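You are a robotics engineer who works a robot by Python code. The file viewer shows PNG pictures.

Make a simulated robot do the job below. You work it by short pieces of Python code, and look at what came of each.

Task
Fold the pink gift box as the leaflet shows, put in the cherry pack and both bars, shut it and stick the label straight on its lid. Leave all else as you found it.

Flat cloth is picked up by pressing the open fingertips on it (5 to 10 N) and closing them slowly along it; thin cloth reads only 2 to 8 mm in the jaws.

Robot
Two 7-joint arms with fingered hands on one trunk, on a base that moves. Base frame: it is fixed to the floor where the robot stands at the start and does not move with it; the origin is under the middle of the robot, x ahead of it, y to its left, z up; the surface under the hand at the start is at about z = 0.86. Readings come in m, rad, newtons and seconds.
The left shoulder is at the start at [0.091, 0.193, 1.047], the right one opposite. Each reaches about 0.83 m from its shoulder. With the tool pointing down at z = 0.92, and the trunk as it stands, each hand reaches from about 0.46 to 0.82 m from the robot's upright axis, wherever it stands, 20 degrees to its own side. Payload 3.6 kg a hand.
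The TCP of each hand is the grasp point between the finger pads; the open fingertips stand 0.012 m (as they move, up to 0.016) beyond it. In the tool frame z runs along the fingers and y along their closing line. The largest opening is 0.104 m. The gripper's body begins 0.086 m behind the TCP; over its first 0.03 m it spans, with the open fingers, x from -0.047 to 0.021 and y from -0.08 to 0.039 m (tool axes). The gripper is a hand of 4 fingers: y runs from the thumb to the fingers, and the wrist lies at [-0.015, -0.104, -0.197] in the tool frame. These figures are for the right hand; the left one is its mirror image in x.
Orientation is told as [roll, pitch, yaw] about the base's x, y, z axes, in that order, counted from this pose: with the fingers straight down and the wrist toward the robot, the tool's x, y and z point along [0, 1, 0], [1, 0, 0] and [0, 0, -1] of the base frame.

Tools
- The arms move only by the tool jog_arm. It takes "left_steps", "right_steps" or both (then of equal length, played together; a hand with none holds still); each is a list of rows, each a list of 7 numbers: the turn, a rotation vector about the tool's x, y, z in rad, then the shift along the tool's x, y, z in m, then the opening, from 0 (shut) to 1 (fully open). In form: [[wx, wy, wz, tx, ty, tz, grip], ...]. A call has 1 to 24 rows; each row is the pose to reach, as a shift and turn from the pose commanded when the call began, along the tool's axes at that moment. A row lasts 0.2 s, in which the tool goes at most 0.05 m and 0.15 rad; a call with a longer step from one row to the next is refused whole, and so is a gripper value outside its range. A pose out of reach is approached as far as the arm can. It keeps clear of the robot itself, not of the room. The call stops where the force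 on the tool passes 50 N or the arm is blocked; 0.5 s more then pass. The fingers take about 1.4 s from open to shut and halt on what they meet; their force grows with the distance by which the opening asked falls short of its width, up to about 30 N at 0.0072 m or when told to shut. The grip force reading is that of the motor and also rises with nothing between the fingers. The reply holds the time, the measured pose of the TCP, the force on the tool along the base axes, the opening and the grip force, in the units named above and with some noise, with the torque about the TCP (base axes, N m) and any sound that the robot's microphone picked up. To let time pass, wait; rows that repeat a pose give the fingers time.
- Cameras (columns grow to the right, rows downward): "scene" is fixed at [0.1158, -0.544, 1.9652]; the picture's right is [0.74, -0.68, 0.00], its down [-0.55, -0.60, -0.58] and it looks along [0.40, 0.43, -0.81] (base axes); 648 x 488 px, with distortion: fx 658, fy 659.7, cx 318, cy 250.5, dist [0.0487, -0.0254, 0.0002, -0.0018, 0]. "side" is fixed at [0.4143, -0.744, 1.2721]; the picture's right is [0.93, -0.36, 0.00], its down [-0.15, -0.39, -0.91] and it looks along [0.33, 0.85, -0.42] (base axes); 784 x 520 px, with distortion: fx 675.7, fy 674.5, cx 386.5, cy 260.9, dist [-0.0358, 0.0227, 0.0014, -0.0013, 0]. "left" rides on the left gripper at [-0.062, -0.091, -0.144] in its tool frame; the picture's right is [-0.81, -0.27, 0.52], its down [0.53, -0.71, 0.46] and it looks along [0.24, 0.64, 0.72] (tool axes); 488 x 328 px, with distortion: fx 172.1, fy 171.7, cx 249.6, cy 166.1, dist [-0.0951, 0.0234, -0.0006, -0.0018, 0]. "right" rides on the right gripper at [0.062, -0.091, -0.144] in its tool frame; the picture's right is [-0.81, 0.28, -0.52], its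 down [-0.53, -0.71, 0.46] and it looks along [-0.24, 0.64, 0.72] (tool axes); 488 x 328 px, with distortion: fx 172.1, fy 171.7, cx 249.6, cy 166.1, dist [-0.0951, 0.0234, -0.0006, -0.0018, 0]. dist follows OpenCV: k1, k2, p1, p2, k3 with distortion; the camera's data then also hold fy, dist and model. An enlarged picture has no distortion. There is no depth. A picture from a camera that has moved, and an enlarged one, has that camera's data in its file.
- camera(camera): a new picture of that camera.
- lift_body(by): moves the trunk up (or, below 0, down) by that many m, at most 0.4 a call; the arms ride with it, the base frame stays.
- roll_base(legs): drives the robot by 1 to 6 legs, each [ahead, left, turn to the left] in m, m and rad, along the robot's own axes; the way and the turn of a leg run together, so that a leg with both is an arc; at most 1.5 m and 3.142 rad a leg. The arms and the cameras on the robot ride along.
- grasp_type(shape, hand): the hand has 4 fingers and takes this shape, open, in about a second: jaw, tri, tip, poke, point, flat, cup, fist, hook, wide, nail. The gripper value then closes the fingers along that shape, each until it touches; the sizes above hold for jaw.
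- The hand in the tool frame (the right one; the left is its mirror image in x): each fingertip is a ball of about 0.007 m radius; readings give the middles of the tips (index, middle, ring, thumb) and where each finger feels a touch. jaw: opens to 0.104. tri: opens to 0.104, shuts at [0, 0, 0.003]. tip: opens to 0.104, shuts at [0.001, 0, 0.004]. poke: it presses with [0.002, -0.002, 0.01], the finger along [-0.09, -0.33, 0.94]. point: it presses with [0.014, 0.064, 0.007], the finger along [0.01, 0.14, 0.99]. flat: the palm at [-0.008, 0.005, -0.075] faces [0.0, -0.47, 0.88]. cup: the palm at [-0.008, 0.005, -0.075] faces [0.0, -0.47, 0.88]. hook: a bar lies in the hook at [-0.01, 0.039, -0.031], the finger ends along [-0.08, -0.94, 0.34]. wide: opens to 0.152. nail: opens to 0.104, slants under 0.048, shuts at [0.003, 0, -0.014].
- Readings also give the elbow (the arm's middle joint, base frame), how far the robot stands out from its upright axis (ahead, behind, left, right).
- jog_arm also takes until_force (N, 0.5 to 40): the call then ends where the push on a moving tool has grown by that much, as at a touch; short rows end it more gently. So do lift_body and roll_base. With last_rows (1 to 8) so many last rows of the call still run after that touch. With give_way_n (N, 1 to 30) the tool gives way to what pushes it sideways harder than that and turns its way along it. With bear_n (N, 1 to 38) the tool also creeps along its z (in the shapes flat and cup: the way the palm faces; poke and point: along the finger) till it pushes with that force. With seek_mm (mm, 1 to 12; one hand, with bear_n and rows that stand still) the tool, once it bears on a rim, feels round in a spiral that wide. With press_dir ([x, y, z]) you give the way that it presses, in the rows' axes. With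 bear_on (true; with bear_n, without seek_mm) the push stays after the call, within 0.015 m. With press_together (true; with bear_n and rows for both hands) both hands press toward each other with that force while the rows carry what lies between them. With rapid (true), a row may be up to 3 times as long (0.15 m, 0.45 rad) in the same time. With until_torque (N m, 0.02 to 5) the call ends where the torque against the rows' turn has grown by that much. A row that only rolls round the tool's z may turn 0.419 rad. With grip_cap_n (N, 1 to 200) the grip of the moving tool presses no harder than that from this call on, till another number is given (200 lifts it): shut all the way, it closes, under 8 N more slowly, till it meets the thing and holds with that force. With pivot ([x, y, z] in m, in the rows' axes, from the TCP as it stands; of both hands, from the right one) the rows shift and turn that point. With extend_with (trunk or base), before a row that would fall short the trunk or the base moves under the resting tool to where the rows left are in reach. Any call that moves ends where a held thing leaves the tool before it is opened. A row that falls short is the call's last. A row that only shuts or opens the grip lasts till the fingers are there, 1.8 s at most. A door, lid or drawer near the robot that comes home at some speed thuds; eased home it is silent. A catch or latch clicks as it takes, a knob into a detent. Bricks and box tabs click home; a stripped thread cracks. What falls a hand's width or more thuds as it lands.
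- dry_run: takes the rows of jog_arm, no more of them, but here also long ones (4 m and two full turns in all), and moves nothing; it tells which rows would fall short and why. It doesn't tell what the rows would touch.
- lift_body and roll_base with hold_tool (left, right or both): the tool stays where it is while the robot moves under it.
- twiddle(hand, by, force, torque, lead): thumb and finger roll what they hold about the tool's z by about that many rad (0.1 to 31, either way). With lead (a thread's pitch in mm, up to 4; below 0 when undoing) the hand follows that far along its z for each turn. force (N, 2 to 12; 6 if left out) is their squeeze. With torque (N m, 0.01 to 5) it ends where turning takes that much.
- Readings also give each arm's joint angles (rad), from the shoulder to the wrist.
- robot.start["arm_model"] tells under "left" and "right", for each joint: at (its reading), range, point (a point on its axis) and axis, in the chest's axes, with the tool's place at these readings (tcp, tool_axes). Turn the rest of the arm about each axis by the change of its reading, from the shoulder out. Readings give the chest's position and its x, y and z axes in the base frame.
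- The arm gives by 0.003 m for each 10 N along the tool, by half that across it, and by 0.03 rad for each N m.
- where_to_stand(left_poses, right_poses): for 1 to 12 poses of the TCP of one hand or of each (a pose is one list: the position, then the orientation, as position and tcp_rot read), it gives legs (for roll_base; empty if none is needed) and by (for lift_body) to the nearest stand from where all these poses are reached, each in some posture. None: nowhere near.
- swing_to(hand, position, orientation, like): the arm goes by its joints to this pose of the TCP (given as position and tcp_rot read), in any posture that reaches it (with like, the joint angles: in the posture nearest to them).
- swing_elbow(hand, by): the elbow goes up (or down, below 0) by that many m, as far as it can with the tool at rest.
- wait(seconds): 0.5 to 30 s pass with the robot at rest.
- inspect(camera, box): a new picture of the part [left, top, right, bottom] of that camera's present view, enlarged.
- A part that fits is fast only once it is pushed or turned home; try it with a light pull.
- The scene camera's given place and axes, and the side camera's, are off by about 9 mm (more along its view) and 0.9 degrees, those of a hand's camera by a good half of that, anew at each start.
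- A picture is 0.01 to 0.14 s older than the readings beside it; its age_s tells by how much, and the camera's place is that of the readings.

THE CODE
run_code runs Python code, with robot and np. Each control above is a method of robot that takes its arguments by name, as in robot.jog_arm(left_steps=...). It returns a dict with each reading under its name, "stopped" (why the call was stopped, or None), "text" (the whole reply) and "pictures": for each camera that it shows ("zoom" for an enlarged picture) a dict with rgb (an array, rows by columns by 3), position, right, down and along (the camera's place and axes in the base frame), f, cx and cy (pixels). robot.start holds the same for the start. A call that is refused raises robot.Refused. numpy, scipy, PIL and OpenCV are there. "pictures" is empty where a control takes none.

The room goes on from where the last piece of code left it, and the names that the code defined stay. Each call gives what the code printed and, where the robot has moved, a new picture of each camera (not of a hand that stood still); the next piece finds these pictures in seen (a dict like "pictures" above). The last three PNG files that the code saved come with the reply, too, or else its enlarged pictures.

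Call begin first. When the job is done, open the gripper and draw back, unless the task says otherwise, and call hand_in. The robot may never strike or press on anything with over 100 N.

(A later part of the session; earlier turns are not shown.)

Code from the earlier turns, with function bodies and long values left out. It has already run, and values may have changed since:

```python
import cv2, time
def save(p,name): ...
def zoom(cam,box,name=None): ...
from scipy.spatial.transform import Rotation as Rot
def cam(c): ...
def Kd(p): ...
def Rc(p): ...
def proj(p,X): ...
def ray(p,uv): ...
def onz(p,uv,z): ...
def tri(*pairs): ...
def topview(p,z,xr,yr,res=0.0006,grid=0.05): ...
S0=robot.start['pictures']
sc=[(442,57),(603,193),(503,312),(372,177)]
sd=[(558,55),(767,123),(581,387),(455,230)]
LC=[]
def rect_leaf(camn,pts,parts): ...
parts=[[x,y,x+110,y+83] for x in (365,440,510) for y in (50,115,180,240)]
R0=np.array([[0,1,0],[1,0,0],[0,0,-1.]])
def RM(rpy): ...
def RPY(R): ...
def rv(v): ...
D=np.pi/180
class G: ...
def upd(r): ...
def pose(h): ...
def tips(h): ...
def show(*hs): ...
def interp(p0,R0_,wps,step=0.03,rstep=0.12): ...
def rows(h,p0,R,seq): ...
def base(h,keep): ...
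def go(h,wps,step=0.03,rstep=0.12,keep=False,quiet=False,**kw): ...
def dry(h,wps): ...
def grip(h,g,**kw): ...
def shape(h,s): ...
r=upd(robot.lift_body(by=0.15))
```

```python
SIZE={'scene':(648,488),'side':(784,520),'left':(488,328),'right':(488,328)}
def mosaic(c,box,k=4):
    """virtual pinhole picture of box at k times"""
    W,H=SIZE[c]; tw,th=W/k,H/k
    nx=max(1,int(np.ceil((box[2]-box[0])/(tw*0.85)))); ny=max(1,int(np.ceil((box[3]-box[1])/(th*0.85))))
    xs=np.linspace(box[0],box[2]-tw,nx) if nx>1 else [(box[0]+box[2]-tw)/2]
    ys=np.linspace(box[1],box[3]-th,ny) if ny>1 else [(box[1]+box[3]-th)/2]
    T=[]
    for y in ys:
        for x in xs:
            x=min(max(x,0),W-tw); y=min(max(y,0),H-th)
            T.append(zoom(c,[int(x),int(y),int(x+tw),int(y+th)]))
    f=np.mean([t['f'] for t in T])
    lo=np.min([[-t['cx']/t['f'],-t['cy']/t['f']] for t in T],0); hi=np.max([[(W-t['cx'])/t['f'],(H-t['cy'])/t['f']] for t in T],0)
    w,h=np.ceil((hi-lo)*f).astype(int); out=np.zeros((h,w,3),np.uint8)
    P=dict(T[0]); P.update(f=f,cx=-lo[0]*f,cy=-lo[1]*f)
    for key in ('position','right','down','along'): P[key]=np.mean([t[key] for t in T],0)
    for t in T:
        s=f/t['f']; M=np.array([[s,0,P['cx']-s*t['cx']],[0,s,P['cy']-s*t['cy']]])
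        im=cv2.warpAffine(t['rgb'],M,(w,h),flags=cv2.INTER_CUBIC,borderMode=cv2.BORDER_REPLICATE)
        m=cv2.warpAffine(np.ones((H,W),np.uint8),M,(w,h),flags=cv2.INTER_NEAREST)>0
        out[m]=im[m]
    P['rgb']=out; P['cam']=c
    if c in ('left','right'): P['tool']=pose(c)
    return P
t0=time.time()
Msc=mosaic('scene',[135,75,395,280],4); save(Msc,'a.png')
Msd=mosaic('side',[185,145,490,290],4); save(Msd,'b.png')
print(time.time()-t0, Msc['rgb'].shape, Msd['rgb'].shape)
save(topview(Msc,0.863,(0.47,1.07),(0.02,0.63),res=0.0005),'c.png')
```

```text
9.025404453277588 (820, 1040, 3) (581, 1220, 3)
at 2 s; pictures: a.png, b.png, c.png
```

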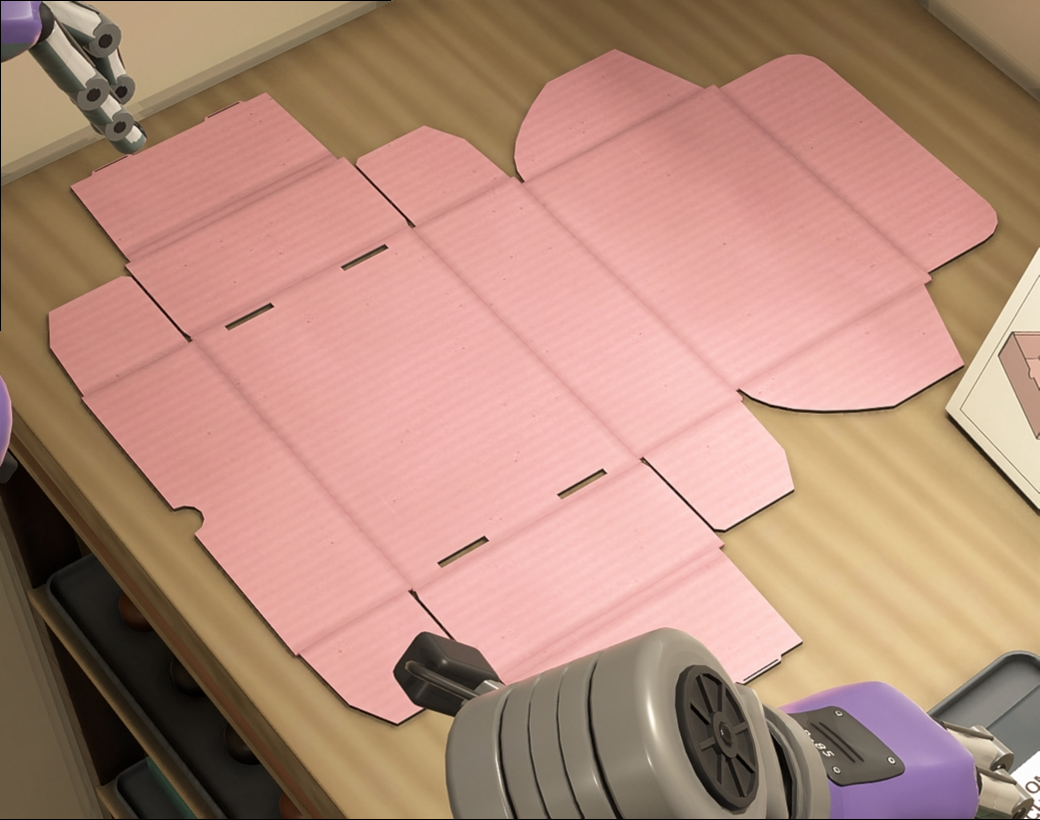

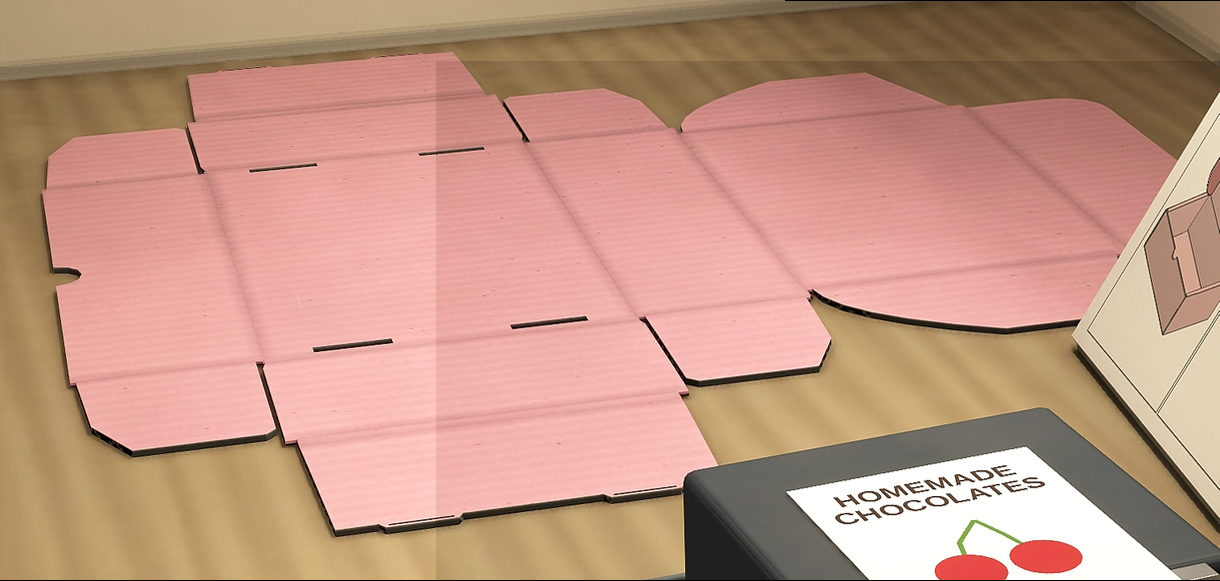

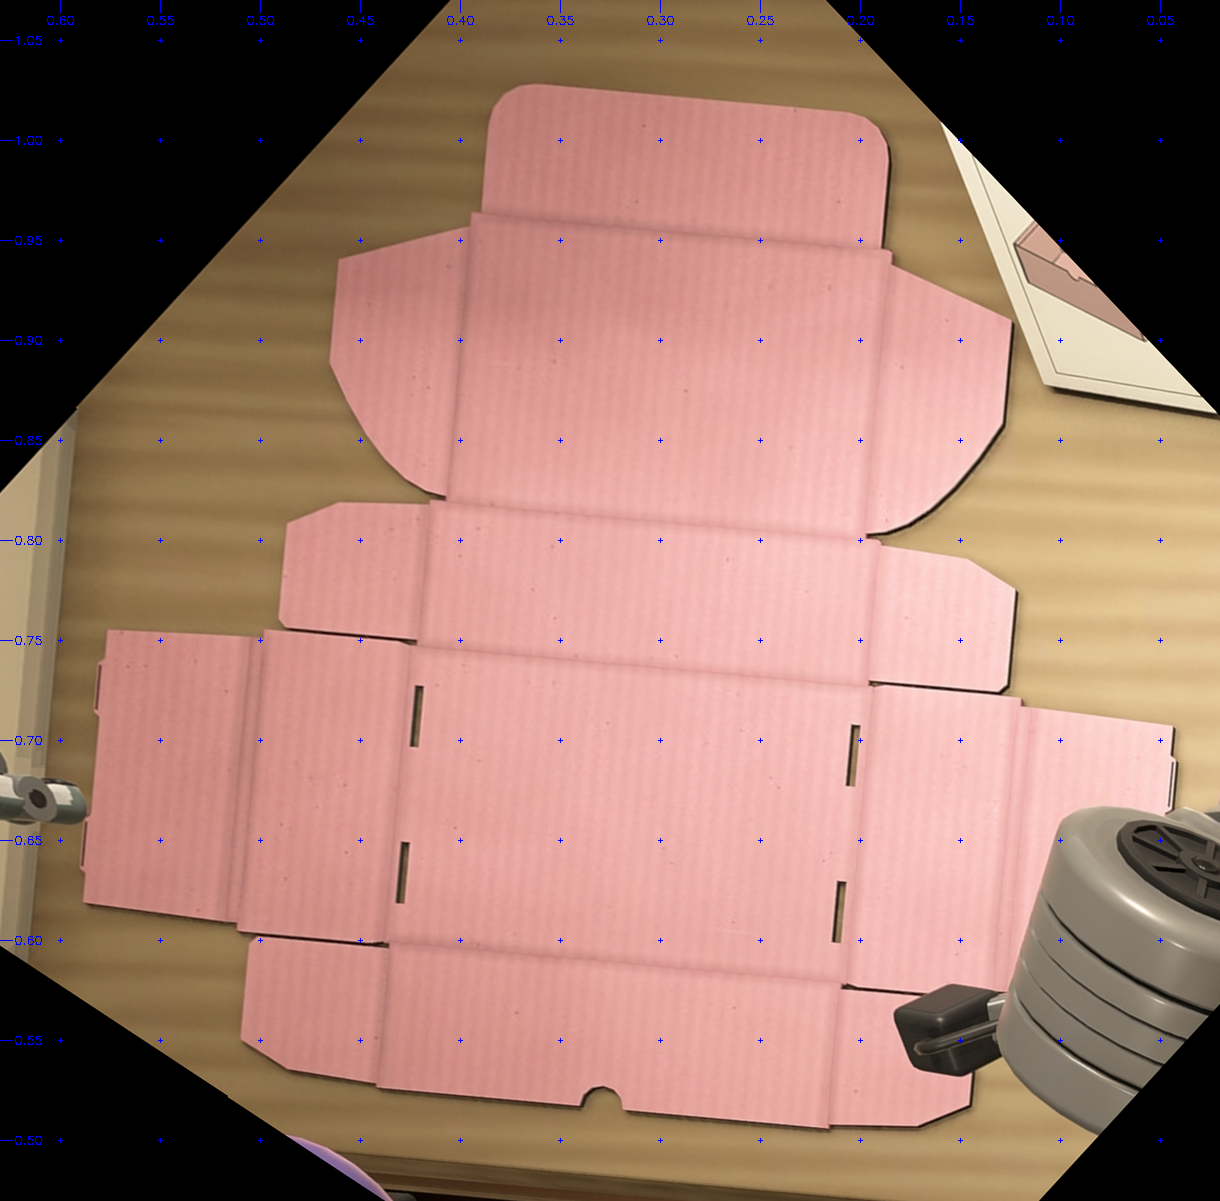

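```python
def look(c,pts,margin=8,name=None):
    P=cam(c); uv=proj(P,pts); W,H=SIZE[c]
    lo=np.maximum(uv.min(0)-margin,0); hi=np.minimum(uv.max(0)+margin,[W,H])
    z=zoom(c,[int(lo[0]),int(lo[1]),int(hi[0]),int(hi[1])],name); z['cam']=c
    if c in ('left','right'): z['tool']=pose(c)
    return z
BL=np.array([[0.5,0.14,0.86],[0.53,0.51,0.86],[0.76,0.58,0.86],[0.7,0.04,0.86],[0.57,0.05,0.86],[1.02,0.18,0.86],[1.03,0.39,0.86]])
CAL=[]
def grab(c):
    P=cam(c); uv=proj(P,BL); W,H=SIZE[c]
    lo=np.maximum(uv.min(0)-5,0); hi=np.minimum(uv.max(0)+5,[W,H])
    M=mosaic(c,[*lo,*hi],3); CAL.append(M); return M
grab('left'); grab('right')
go('right',[([0.50,-0.02,1.10],RM([0,0,25*D]))])
grab('right')
go('left',[([0.50,0.36,1.08],RM([0,0,0]))])
grab('left')
for i,M in enumerate(CAL): print(M['cam'],M['rgb'].shape)
ims=[topview(M,0.863,(0.47,1.07),(0.02,0.63),res=0.001) for M in CAL]
save(np.vstack([np.hstack(ims[:2]),np.hstack(ims[2:4])]),'a.png')
```

```text
R p [ 0.5012 -0.0188  1.1018] rpy [ 0.  -0.1 24.7] F [0.7, 0.1, -0.1] T [0.0, 0.0, 0.0] w 0.1038 gf 0.0 elb [0.3434, -0.3331, 1.1788] q [ 1.92  0.54 -1.1   1.97 -2.02  1.59 -2.27]
L p [0.5001 0.3589 1.0801] rpy [ 0.1  0.2 -0.1] F [0.4, 0.6, 0.7] T [-0.03, 0.01, -0.02] w 0.1039 gf 0.1 elb [0.16, 0.4929, 1.1634] q [ 1.47  1.32 -0.64  1.94  1.26 -1.42  0.52]
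left (442, 494, 3)
right (462, 529, 3)
right (479, 592, 3)
left (551, 680, 3)
at 6 s; pictures: scene, right, left, side, a.png
```

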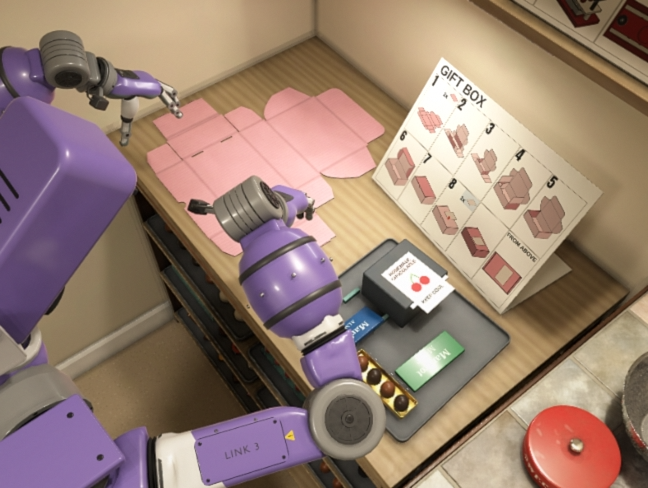

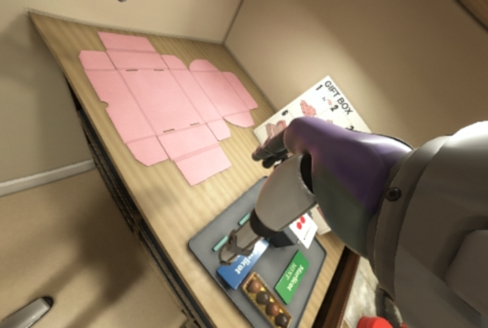

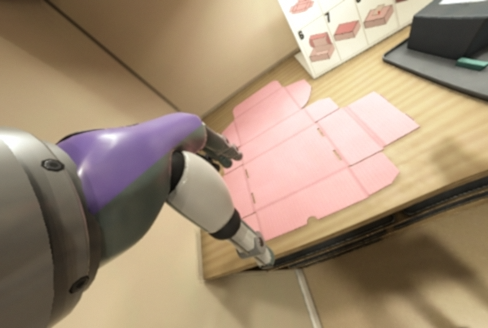

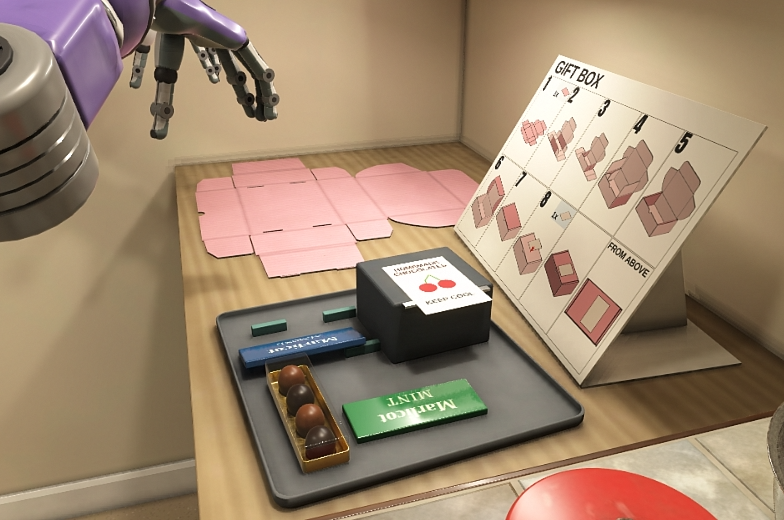

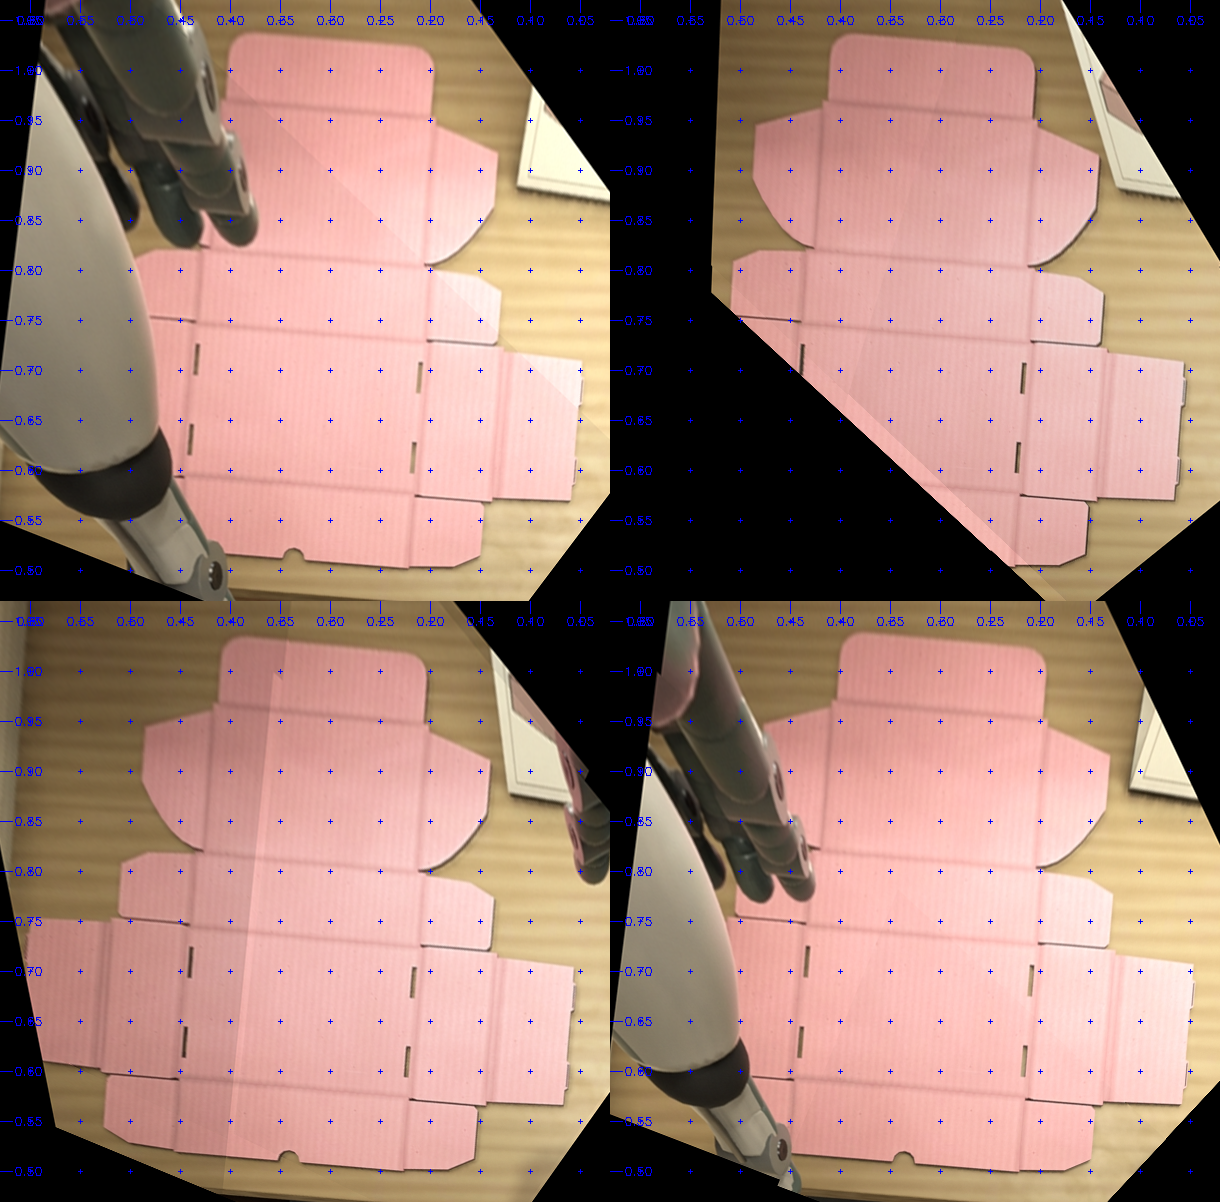

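```python
go('right',[([0.60,0.0,1.05],RM([0,0,0]))])
grab('right')
r=shape('right','nail'); print(r['right_fingertips'],r['right_grip_width'])
def handpic(h,c='side',m=10):
    p,R=pose(h)
    return look(c,[p+R@np.array(v) for v in ([0,0.08,0.02],[0,-0.08,0.02],[0,-0.08,-0.12],[0,0.08,-0.12])],m)
ims=[handpic('right')['rgb']]
for g in (0.45,0.25,0.0):
    r=grip('right',g); print(g,r['right_fingertips'],r['right_grip_width'],r['right_grip_force'])
    ims.append(handpic('right')['rgb'])
save(np.vstack([np.hstack(ims[:2]),np.hstack(ims[2:4])]),'a.png')
```

```text
R p [0.5995 0.0001 1.051 ] rpy [-0.1 -0.1  0. ] F [0.8, -0.1, 0.2] T [0.0, -0.04, -0.05] w 0.1038 gf 0.1 elb [0.368, -0.2611, 1.168] q [ 1.91  0.32 -1.25  1.56 -2.28  1.59 -2.03]
[[0.0, 0.0582, 0.0021], [-0.0087, -0.0035, -0.0416], [-0.0252, -0.0073, -0.0523], [0.0001, -0.0588, 0.0021]] 0.0979
0.45 [[0.0011, 0.0312, -0.0136], [-0.0087, -0.0039, -0.0477], [-0.0248, -0.0072, -0.0557], [0.0012, -0.0312, -0.0138]] 0.0484 0.1
0.25 [[0.0017, 0.0197, -0.0145], [-0.0087, -0.0039, -0.0477], [-0.0248, -0.0072, -0.0557], [0.0015, -0.0213, -0.0152]] 0.0262 0.0
0.0 [[0.004, 0.0046, -0.0131], [-0.0087, -0.0039, -0.0477], [-0.0248, -0.0072, -0.0557], [0.0025, -0.0074, -0.0136]] 0.0 12.1
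at 13 s; pictures: scene, right, side, a.png
```

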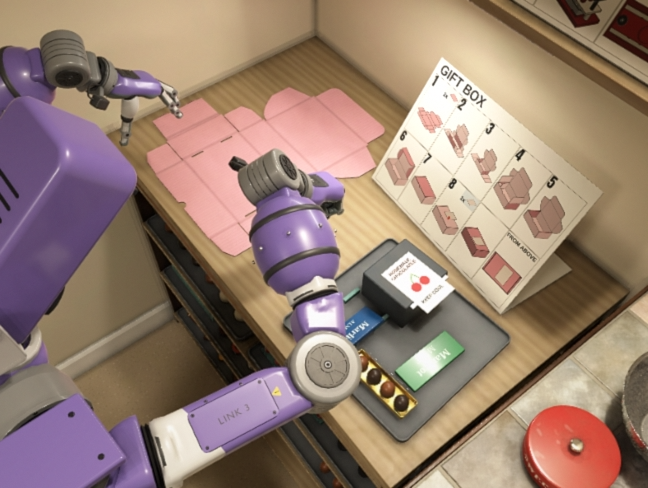

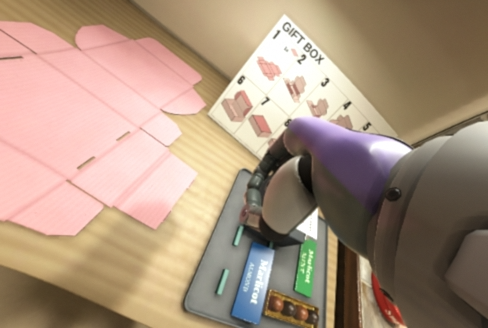

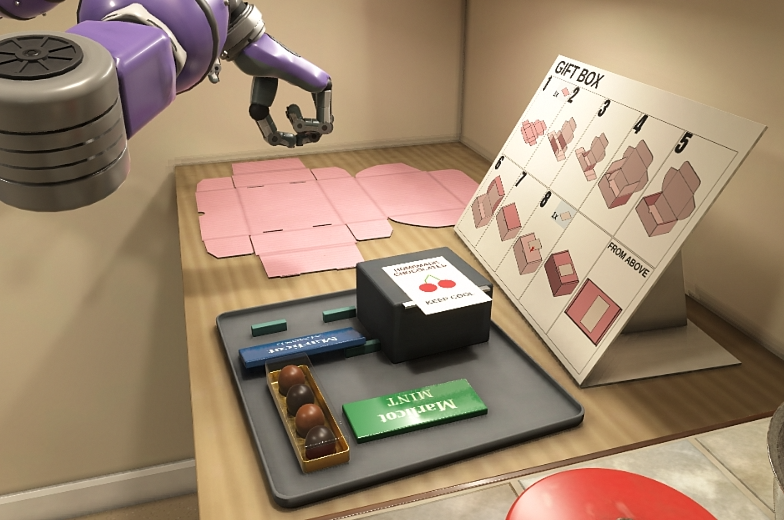

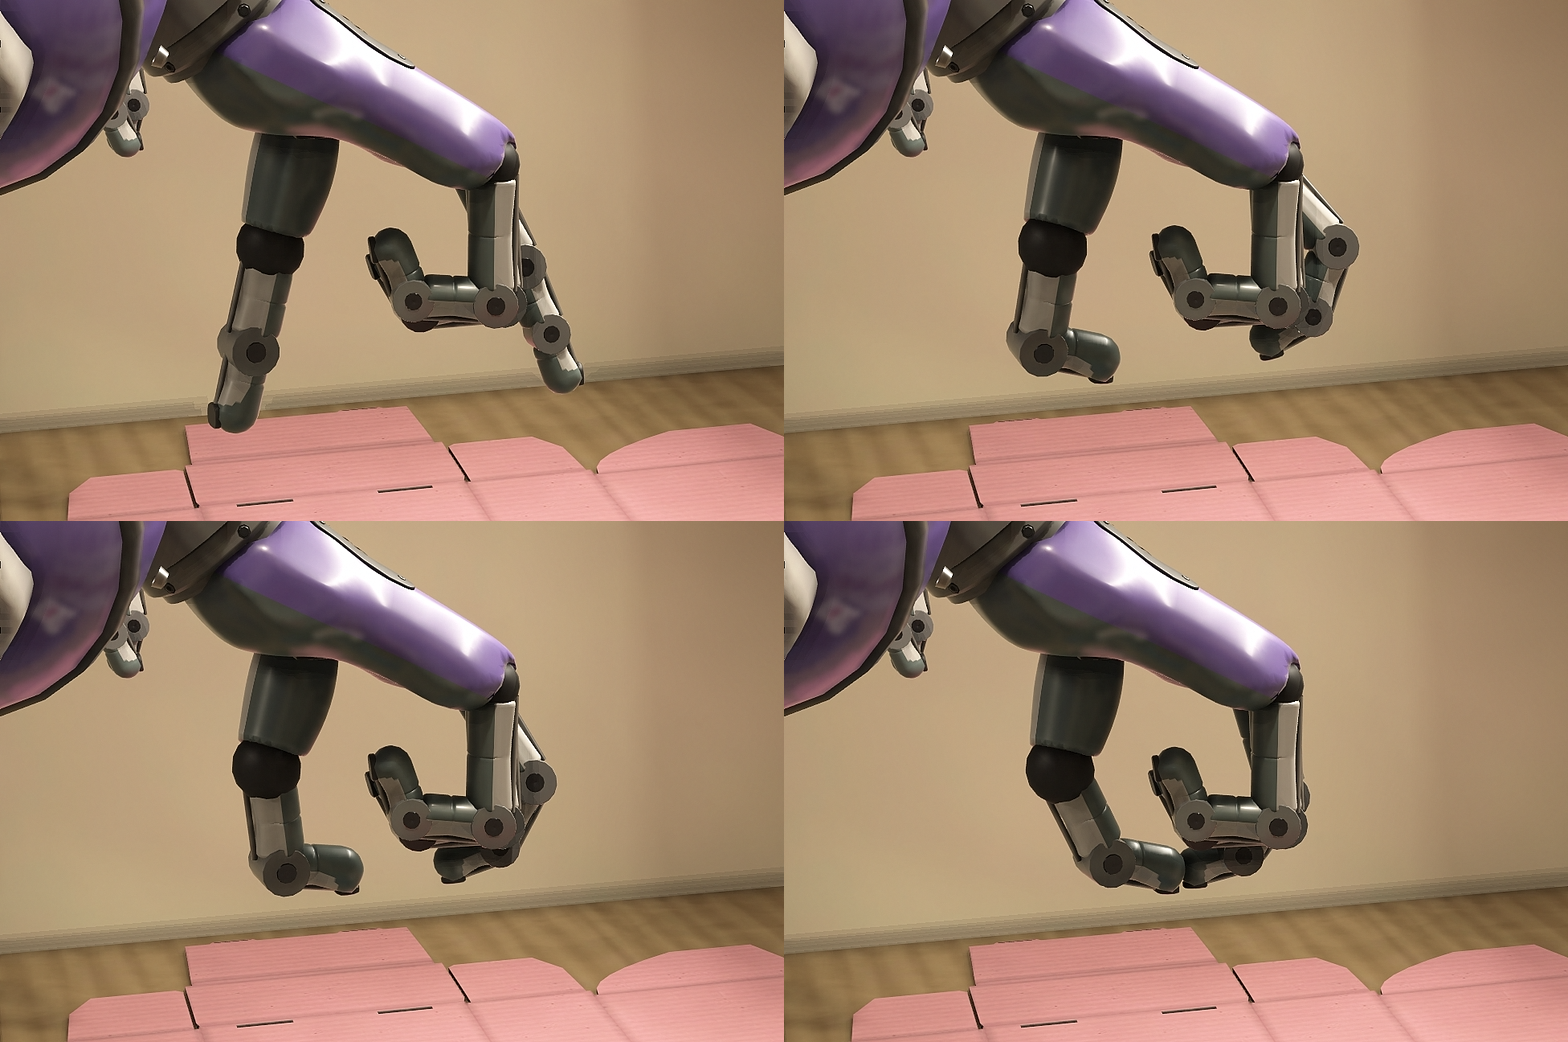

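```python
grip('right',1.0)
ims=[]
for s,g in (('jaw',1.0),('jaw',0.0),('poke',1.0),('point',1.0),('flat',1.0),('hook',1.0)):
    r=shape('right',s)
    if g<1: r=grip('right',g)
    print(s,g,r['right_fingertips'],r['right_grip_width'])
    p,R=pose('right')
    z=look('side',[p+R@np.array(v) for v in ([0,0.12,0.02],[0,-0.08,0.02],[0,-0.08,-0.12],[0,0.12,-0.12])],5)
    im=z['rgb'].copy()
    cv2.putText(im,s,(10,30),0,1,(255,255,255),2)
    ims.append(cv2.resize(im,None,fx=0.75,fy=0.75,interpolation=cv2.INTER_AREA))
save(np.vstack([np.hstack(ims[:3]),np.hstack(ims[3:6])]),'a.png')
```

```text
jaw 1.0 [[0.006, 0.0533, 0.0043], [-0.0118, 0.0542, 0.0049], [-0.0274, 0.0502, 0.0019], [0.0005, -0.0586, 0.0016]] 0.096
jaw 0.0 [[0.0055, 0.0033, 0.0038], [-0.0109, 0.0031, 0.004], [-0.0266, 0.0029, -0.0005], [0.0003, -0.0068, 0.003]] 0.0
poke 1.0 [[0.0008, 0.0059, 0.0054], [-0.0089, -0.0038, -0.0443], [-0.0253, -0.0082, -0.0501], [0.0101, 0.0008, -0.0377]] 0.0
point 1.0 [[0.0149, 0.0629, 0.001], [-0.0088, -0.0088, -0.0509], [-0.0248, -0.0099, -0.059], [0.0176, 0.0329, -0.027]] 0.0
flat 1.0 [[0.0111, 0.0927, -0.0213], [-0.0117, 0.1022, -0.0149], [-0.0321, 0.0908, -0.017], [0.0419, 0.0559, -0.0483]] 0.0
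hook 1.0 [[0.0084, 0.0341, -0.0163], [-0.0104, 0.041, -0.0078], [-0.0288, 0.0339, -0.0137], [0.048, 0.05, -0.0441]] 0.0401
at 30 s; pictures: scene, right, side, a.png
```

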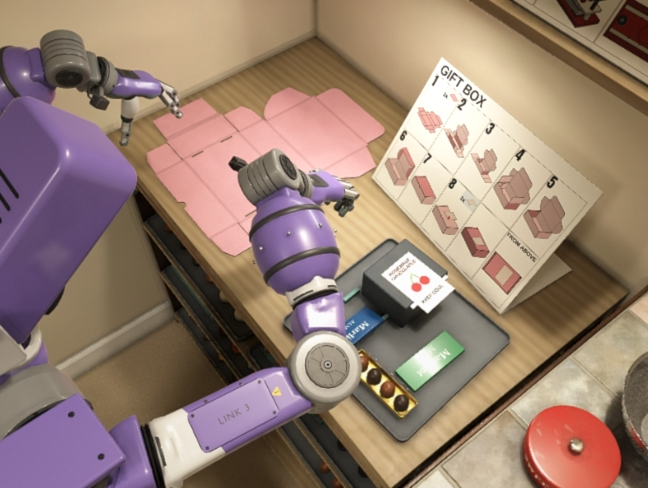

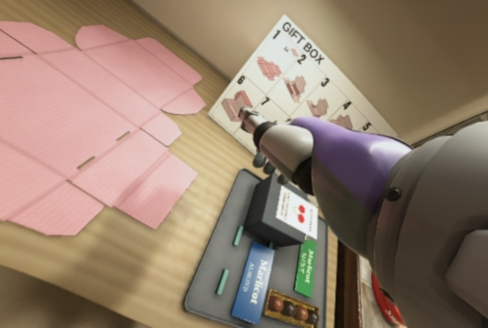

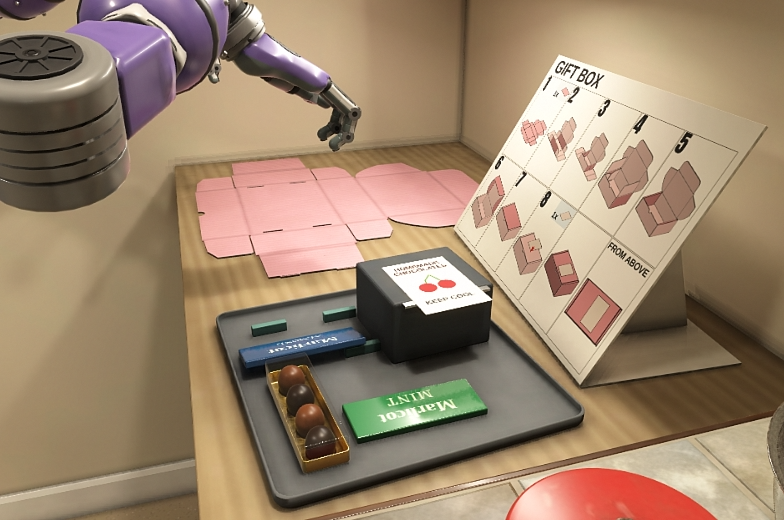

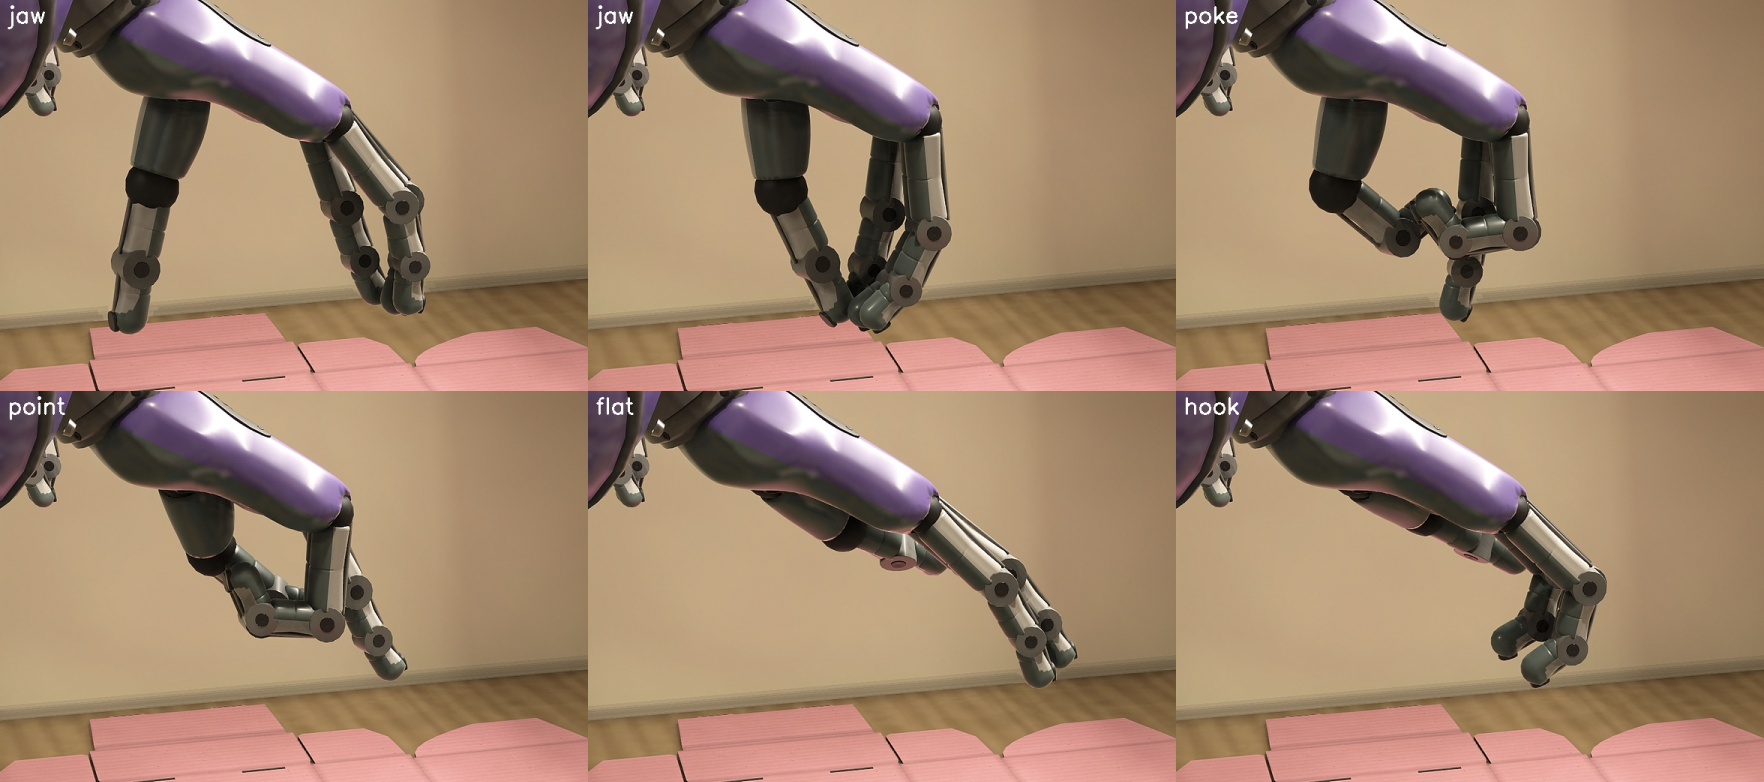

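```python
shape('right','poke'); upd(robot.wait(seconds=1))
Rr=RM([0,0,25*D])
go('right',[([0.53,0.06,1.0],Rr),([0.53,0.06,0.905],Rr)])
print(G.st['right_fingertips'])
r=go('right',[([0.53,0.06,0.85],Rr)],step=0.003,until_force=3)
print(r['text']); print(tips('right'))
```

```text
R p [0.5299 0.061  0.9043] rpy [ 0.2  0.4 25.2] F [-0.3, 0.3, -0.3] T [-0.02, 0.0, -0.01] w 0.0 gf 0.0 elb [0.3514, -0.2719, 1.0878] q [ 1.66  0.34 -1.4   1.73 -2.42  1.26 -2.18]
[[0.0015, -0.0015, 0.0023], [-0.0081, -0.0028, -0.0468], [-0.0257, -0.0072, -0.0545], [0.0067, -0.0026, -0.041]]
R p [0.5304 0.0592 0.8714] rpy [ 0.2  0.3 25.1] F [-1.1, -0.6, 0.2] T [0.03, -0.02, 0.01] w 0.0 gf 0.0 elb [0.3454, -0.2725, 1.0714] q [ 1.6   0.34 -1.44  1.69 -2.48  1.2  -2.18]
   >> stopped in row 14 (right hand): the force on the tool changed by as much as was asked; the commanded pose now lies on the row's line, as far along as the tool got ['right_touch: [[0.005, 0.0018, 0.011], -, -, -]', "stopped in row 14 (right hand): the force on the tool changed by as much as was asked; the commanded pose now lies on the row's line, as far along as the tool got"]
t: 38.3
left_position: [0.5001, 0.3587, 1.0803]
left_tcp_rot: [0.002, 0.007, -0.001]
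left_contact_force: [0.0, 0.1, -0.2]
left_torque: [0.01, 0.0, 0.02]
left_grip_width: 0.1039
left_grip_force: 0.0
left_shape: jaw
left_fingertips: [[-0.0062, 0.0578, 0.0036], [0.0108, 0.0588, 0.0039], [0.028, 0.0603, -0.0003], [-0.0002, -0.0596, 0.0016]]
left_joint angles: [1.473, 1.318, -0.641, 1.944, 1.258, -1.431, 0.518]
left_elbow: [0.1567, 0.4911, 1.1633]
right_position: [0.5304, 0.0592, 0.8714]
right_tcp_rot: [0.004, 0.005, 0.438]
right_contact_force: [-1.1, -0.6, 0.2]
right_torque: [0.03, -0.02, 0.01]
right_grip_width: 0.0
right_grip_force: 0.0
right_shape: poke
right_fingertips: [[0.003, 0.0, 0.0029], [-0.0081, -0.0028, -0.0468], [-0.0257, -0.0072, -0.0545], [0.0067, -0.0026, -0.041]]
right_touch: [[0.005, 0.0018, 0.011], -, -, -]
right_joint angles: [1.604, 0.342, -1.438, 1.686, -2.477, 1.199, -2.176]
right_elbow: [0.3454, -0.2725, 1.0714]
right joints allow a turn about the tool's z of: [2.094, -0.524]
trunk travel left (down, up): [-0.424, 0.112]
robot x, y, heading: [-0.0045, -0.0001, 0.002]
stands out: [0.581, 0.26, 0.561, 0.331]
chest position: [0.0464, -0.0, 1.2001]
chest axes: [[0.8982, 0.0, -0.4397], [0.0, 1.0, 0.0001], [0.4397, -0.0001, 0.8982]]
stopped in row 14 (right hand): the force on the tool changed by as much as was asked; the commanded pose now lies on the row's line, as far along as the tool got
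[[0.5291 0.0619 0.8685]
 [0.5316 0.0506 0.9182]
 [0.5351 0.0328 0.9258]
 [0.5255 0.0641 0.9124]]
at 38 s; pictures: scene, right, side
```

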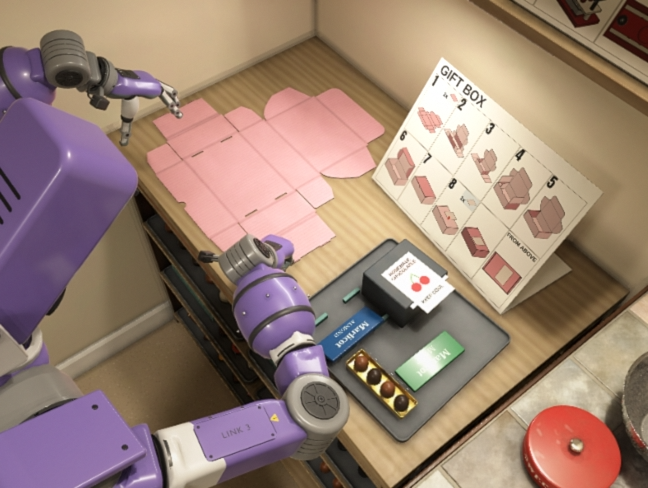

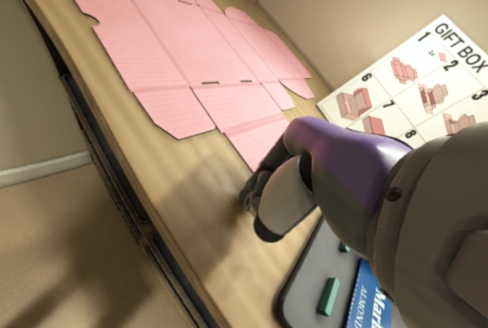

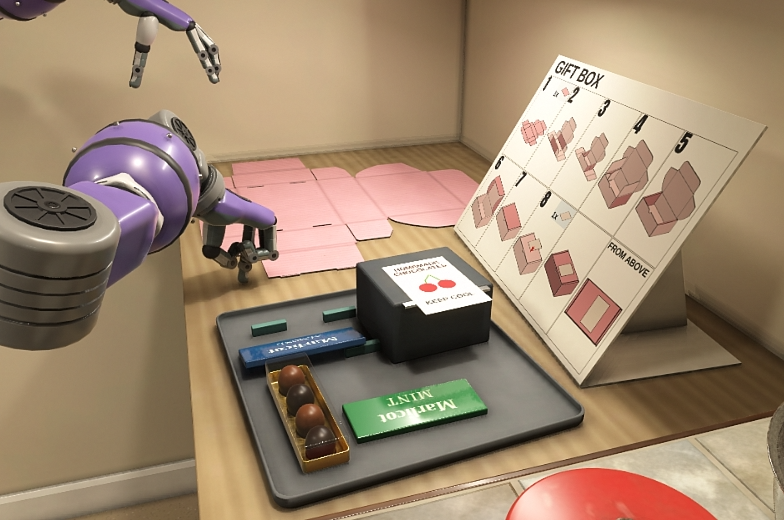

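```python
ZT=0.8605
tp=tips('right')[0]
zt=look('side',[tp+[0.03,0,0.03],tp-[0.03,0,0.02]],10); FT=[(zt,tp)]
im=zt['rgb'].copy(); u=proj(zt,tp)[0]; print(u); cv2.drawMarker(im,tuple(map(int,u)),(255,0,0)); save(im,'a.png')
go('right',[([0.53,0.06,1.0],Rr)])
grab('right')
go('right',[([0.62,0.10,1.10],RM([-15*D,15*D,10*D]))])
grab('right')
go('right',[([0.60,0.05,1.08],RM([0,-15*D,60*D]))])
grab('right')
go('right',[([0.50,-0.15,1.10],RM([0,0,10*D]))])
shape('left','poke')
go('left',[([0.62,0.40,1.10],RM([15*D,15*D,0]))])
grab('left')
go('left',[([0.58,0.30,1.08],RM([0,0,30*D]))])
grab('left')
Msc2=mosaic('scene',[135,75,395,280],3)
ims=[topview(M,0.863,(0.47,1.07),(0.02,0.63),res=0.0012) for M in CAL[4:]]
save(np.vstack([np.hstack(ims[:3]),np.hstack(ims[3:6])]),'b.png')
```

```text
[396.9818 292.6393]
R p [0.5278 0.0608 0.9986] rpy [-0.2 -0.2 25. ] F [0.0, 0.1, -0.6] T [-0.02, 0.01, 0.01] w 0.0 gf 0.2 elb [0.3642, -0.2714, 1.1368] q [ 1.82  0.34 -1.31  1.78 -2.25  1.41 -2.19]
R p [0.6176 0.0974 1.0985] rpy [-14.6  14.6  10.4] F [-0.5, -0.3, -0.9] T [0.0, -0.04, -0.01] w 0.0 gf 0.0 elb [0.3392, -0.0548, 1.251] q [ 2.22 -0.37 -1.35  0.4  -2.04  1.57 -2.7 ]
   >> None ["right hand out of reach, approached as far as the arm can: row 5 (row 5: the arm would meet the robot's body; short by 0.004 m and 0.017 rad)"]
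R p [0.6023 0.0575 1.0817] rpy [ -0.5 -10.6  53.7] F [-0.4, 0.1, -0.1] T [-0.02, -0.03, 0.01] w 0.0 gf 0.1 elb [0.3576, -0.2933, 1.2304] q [ 2.14  0.42 -1.55  1.45 -1.58  0.83 -3.01]
   >> None ['right hand out of reach, approached as far as the arm can: row 9 (row 9: joint 7 at its end (1 is at the shoulder); short by 0.007 m and 0.14 rad)']
R p [ 0.5004 -0.1485  1.0994] rpy [ 0.4 -0.2 10. ] F [0.0, -0.9, -0.2] T [0.0, -0.04, 0.03] w 0.0 gf 0.2 elb [0.2534, -0.433, 1.2639] q [ 2.43  0.96 -1.68  2.1  -1.8   1.28 -2.12]
L p [0.6203 0.4008 1.099 ] rpy [14.9 15.1  0.1] F [0.2, 0.0, -0.6] T [-0.02, 0.0, 0.02] w 0.0 gf 0.1 elb [0.3098, 0.3876, 1.1852] q [ 1.95  0.75 -0.9   1.07  0.9  -1.7  -0.01]
L p [0.5795 0.2989 1.0818] rpy [-0.1 -0.6 29.7] F [-0.3, 0.6, 0.1] T [-0.01, 0.04, 0.03] w 0.0 gf 0.0 elb [0.2799, 0.4165, 1.1332] q [ 1.67  0.85 -0.79  1.76  0.76 -1.83  1.03]
at 51 s; pictures: scene, right, left, side, a.png, b.png
```

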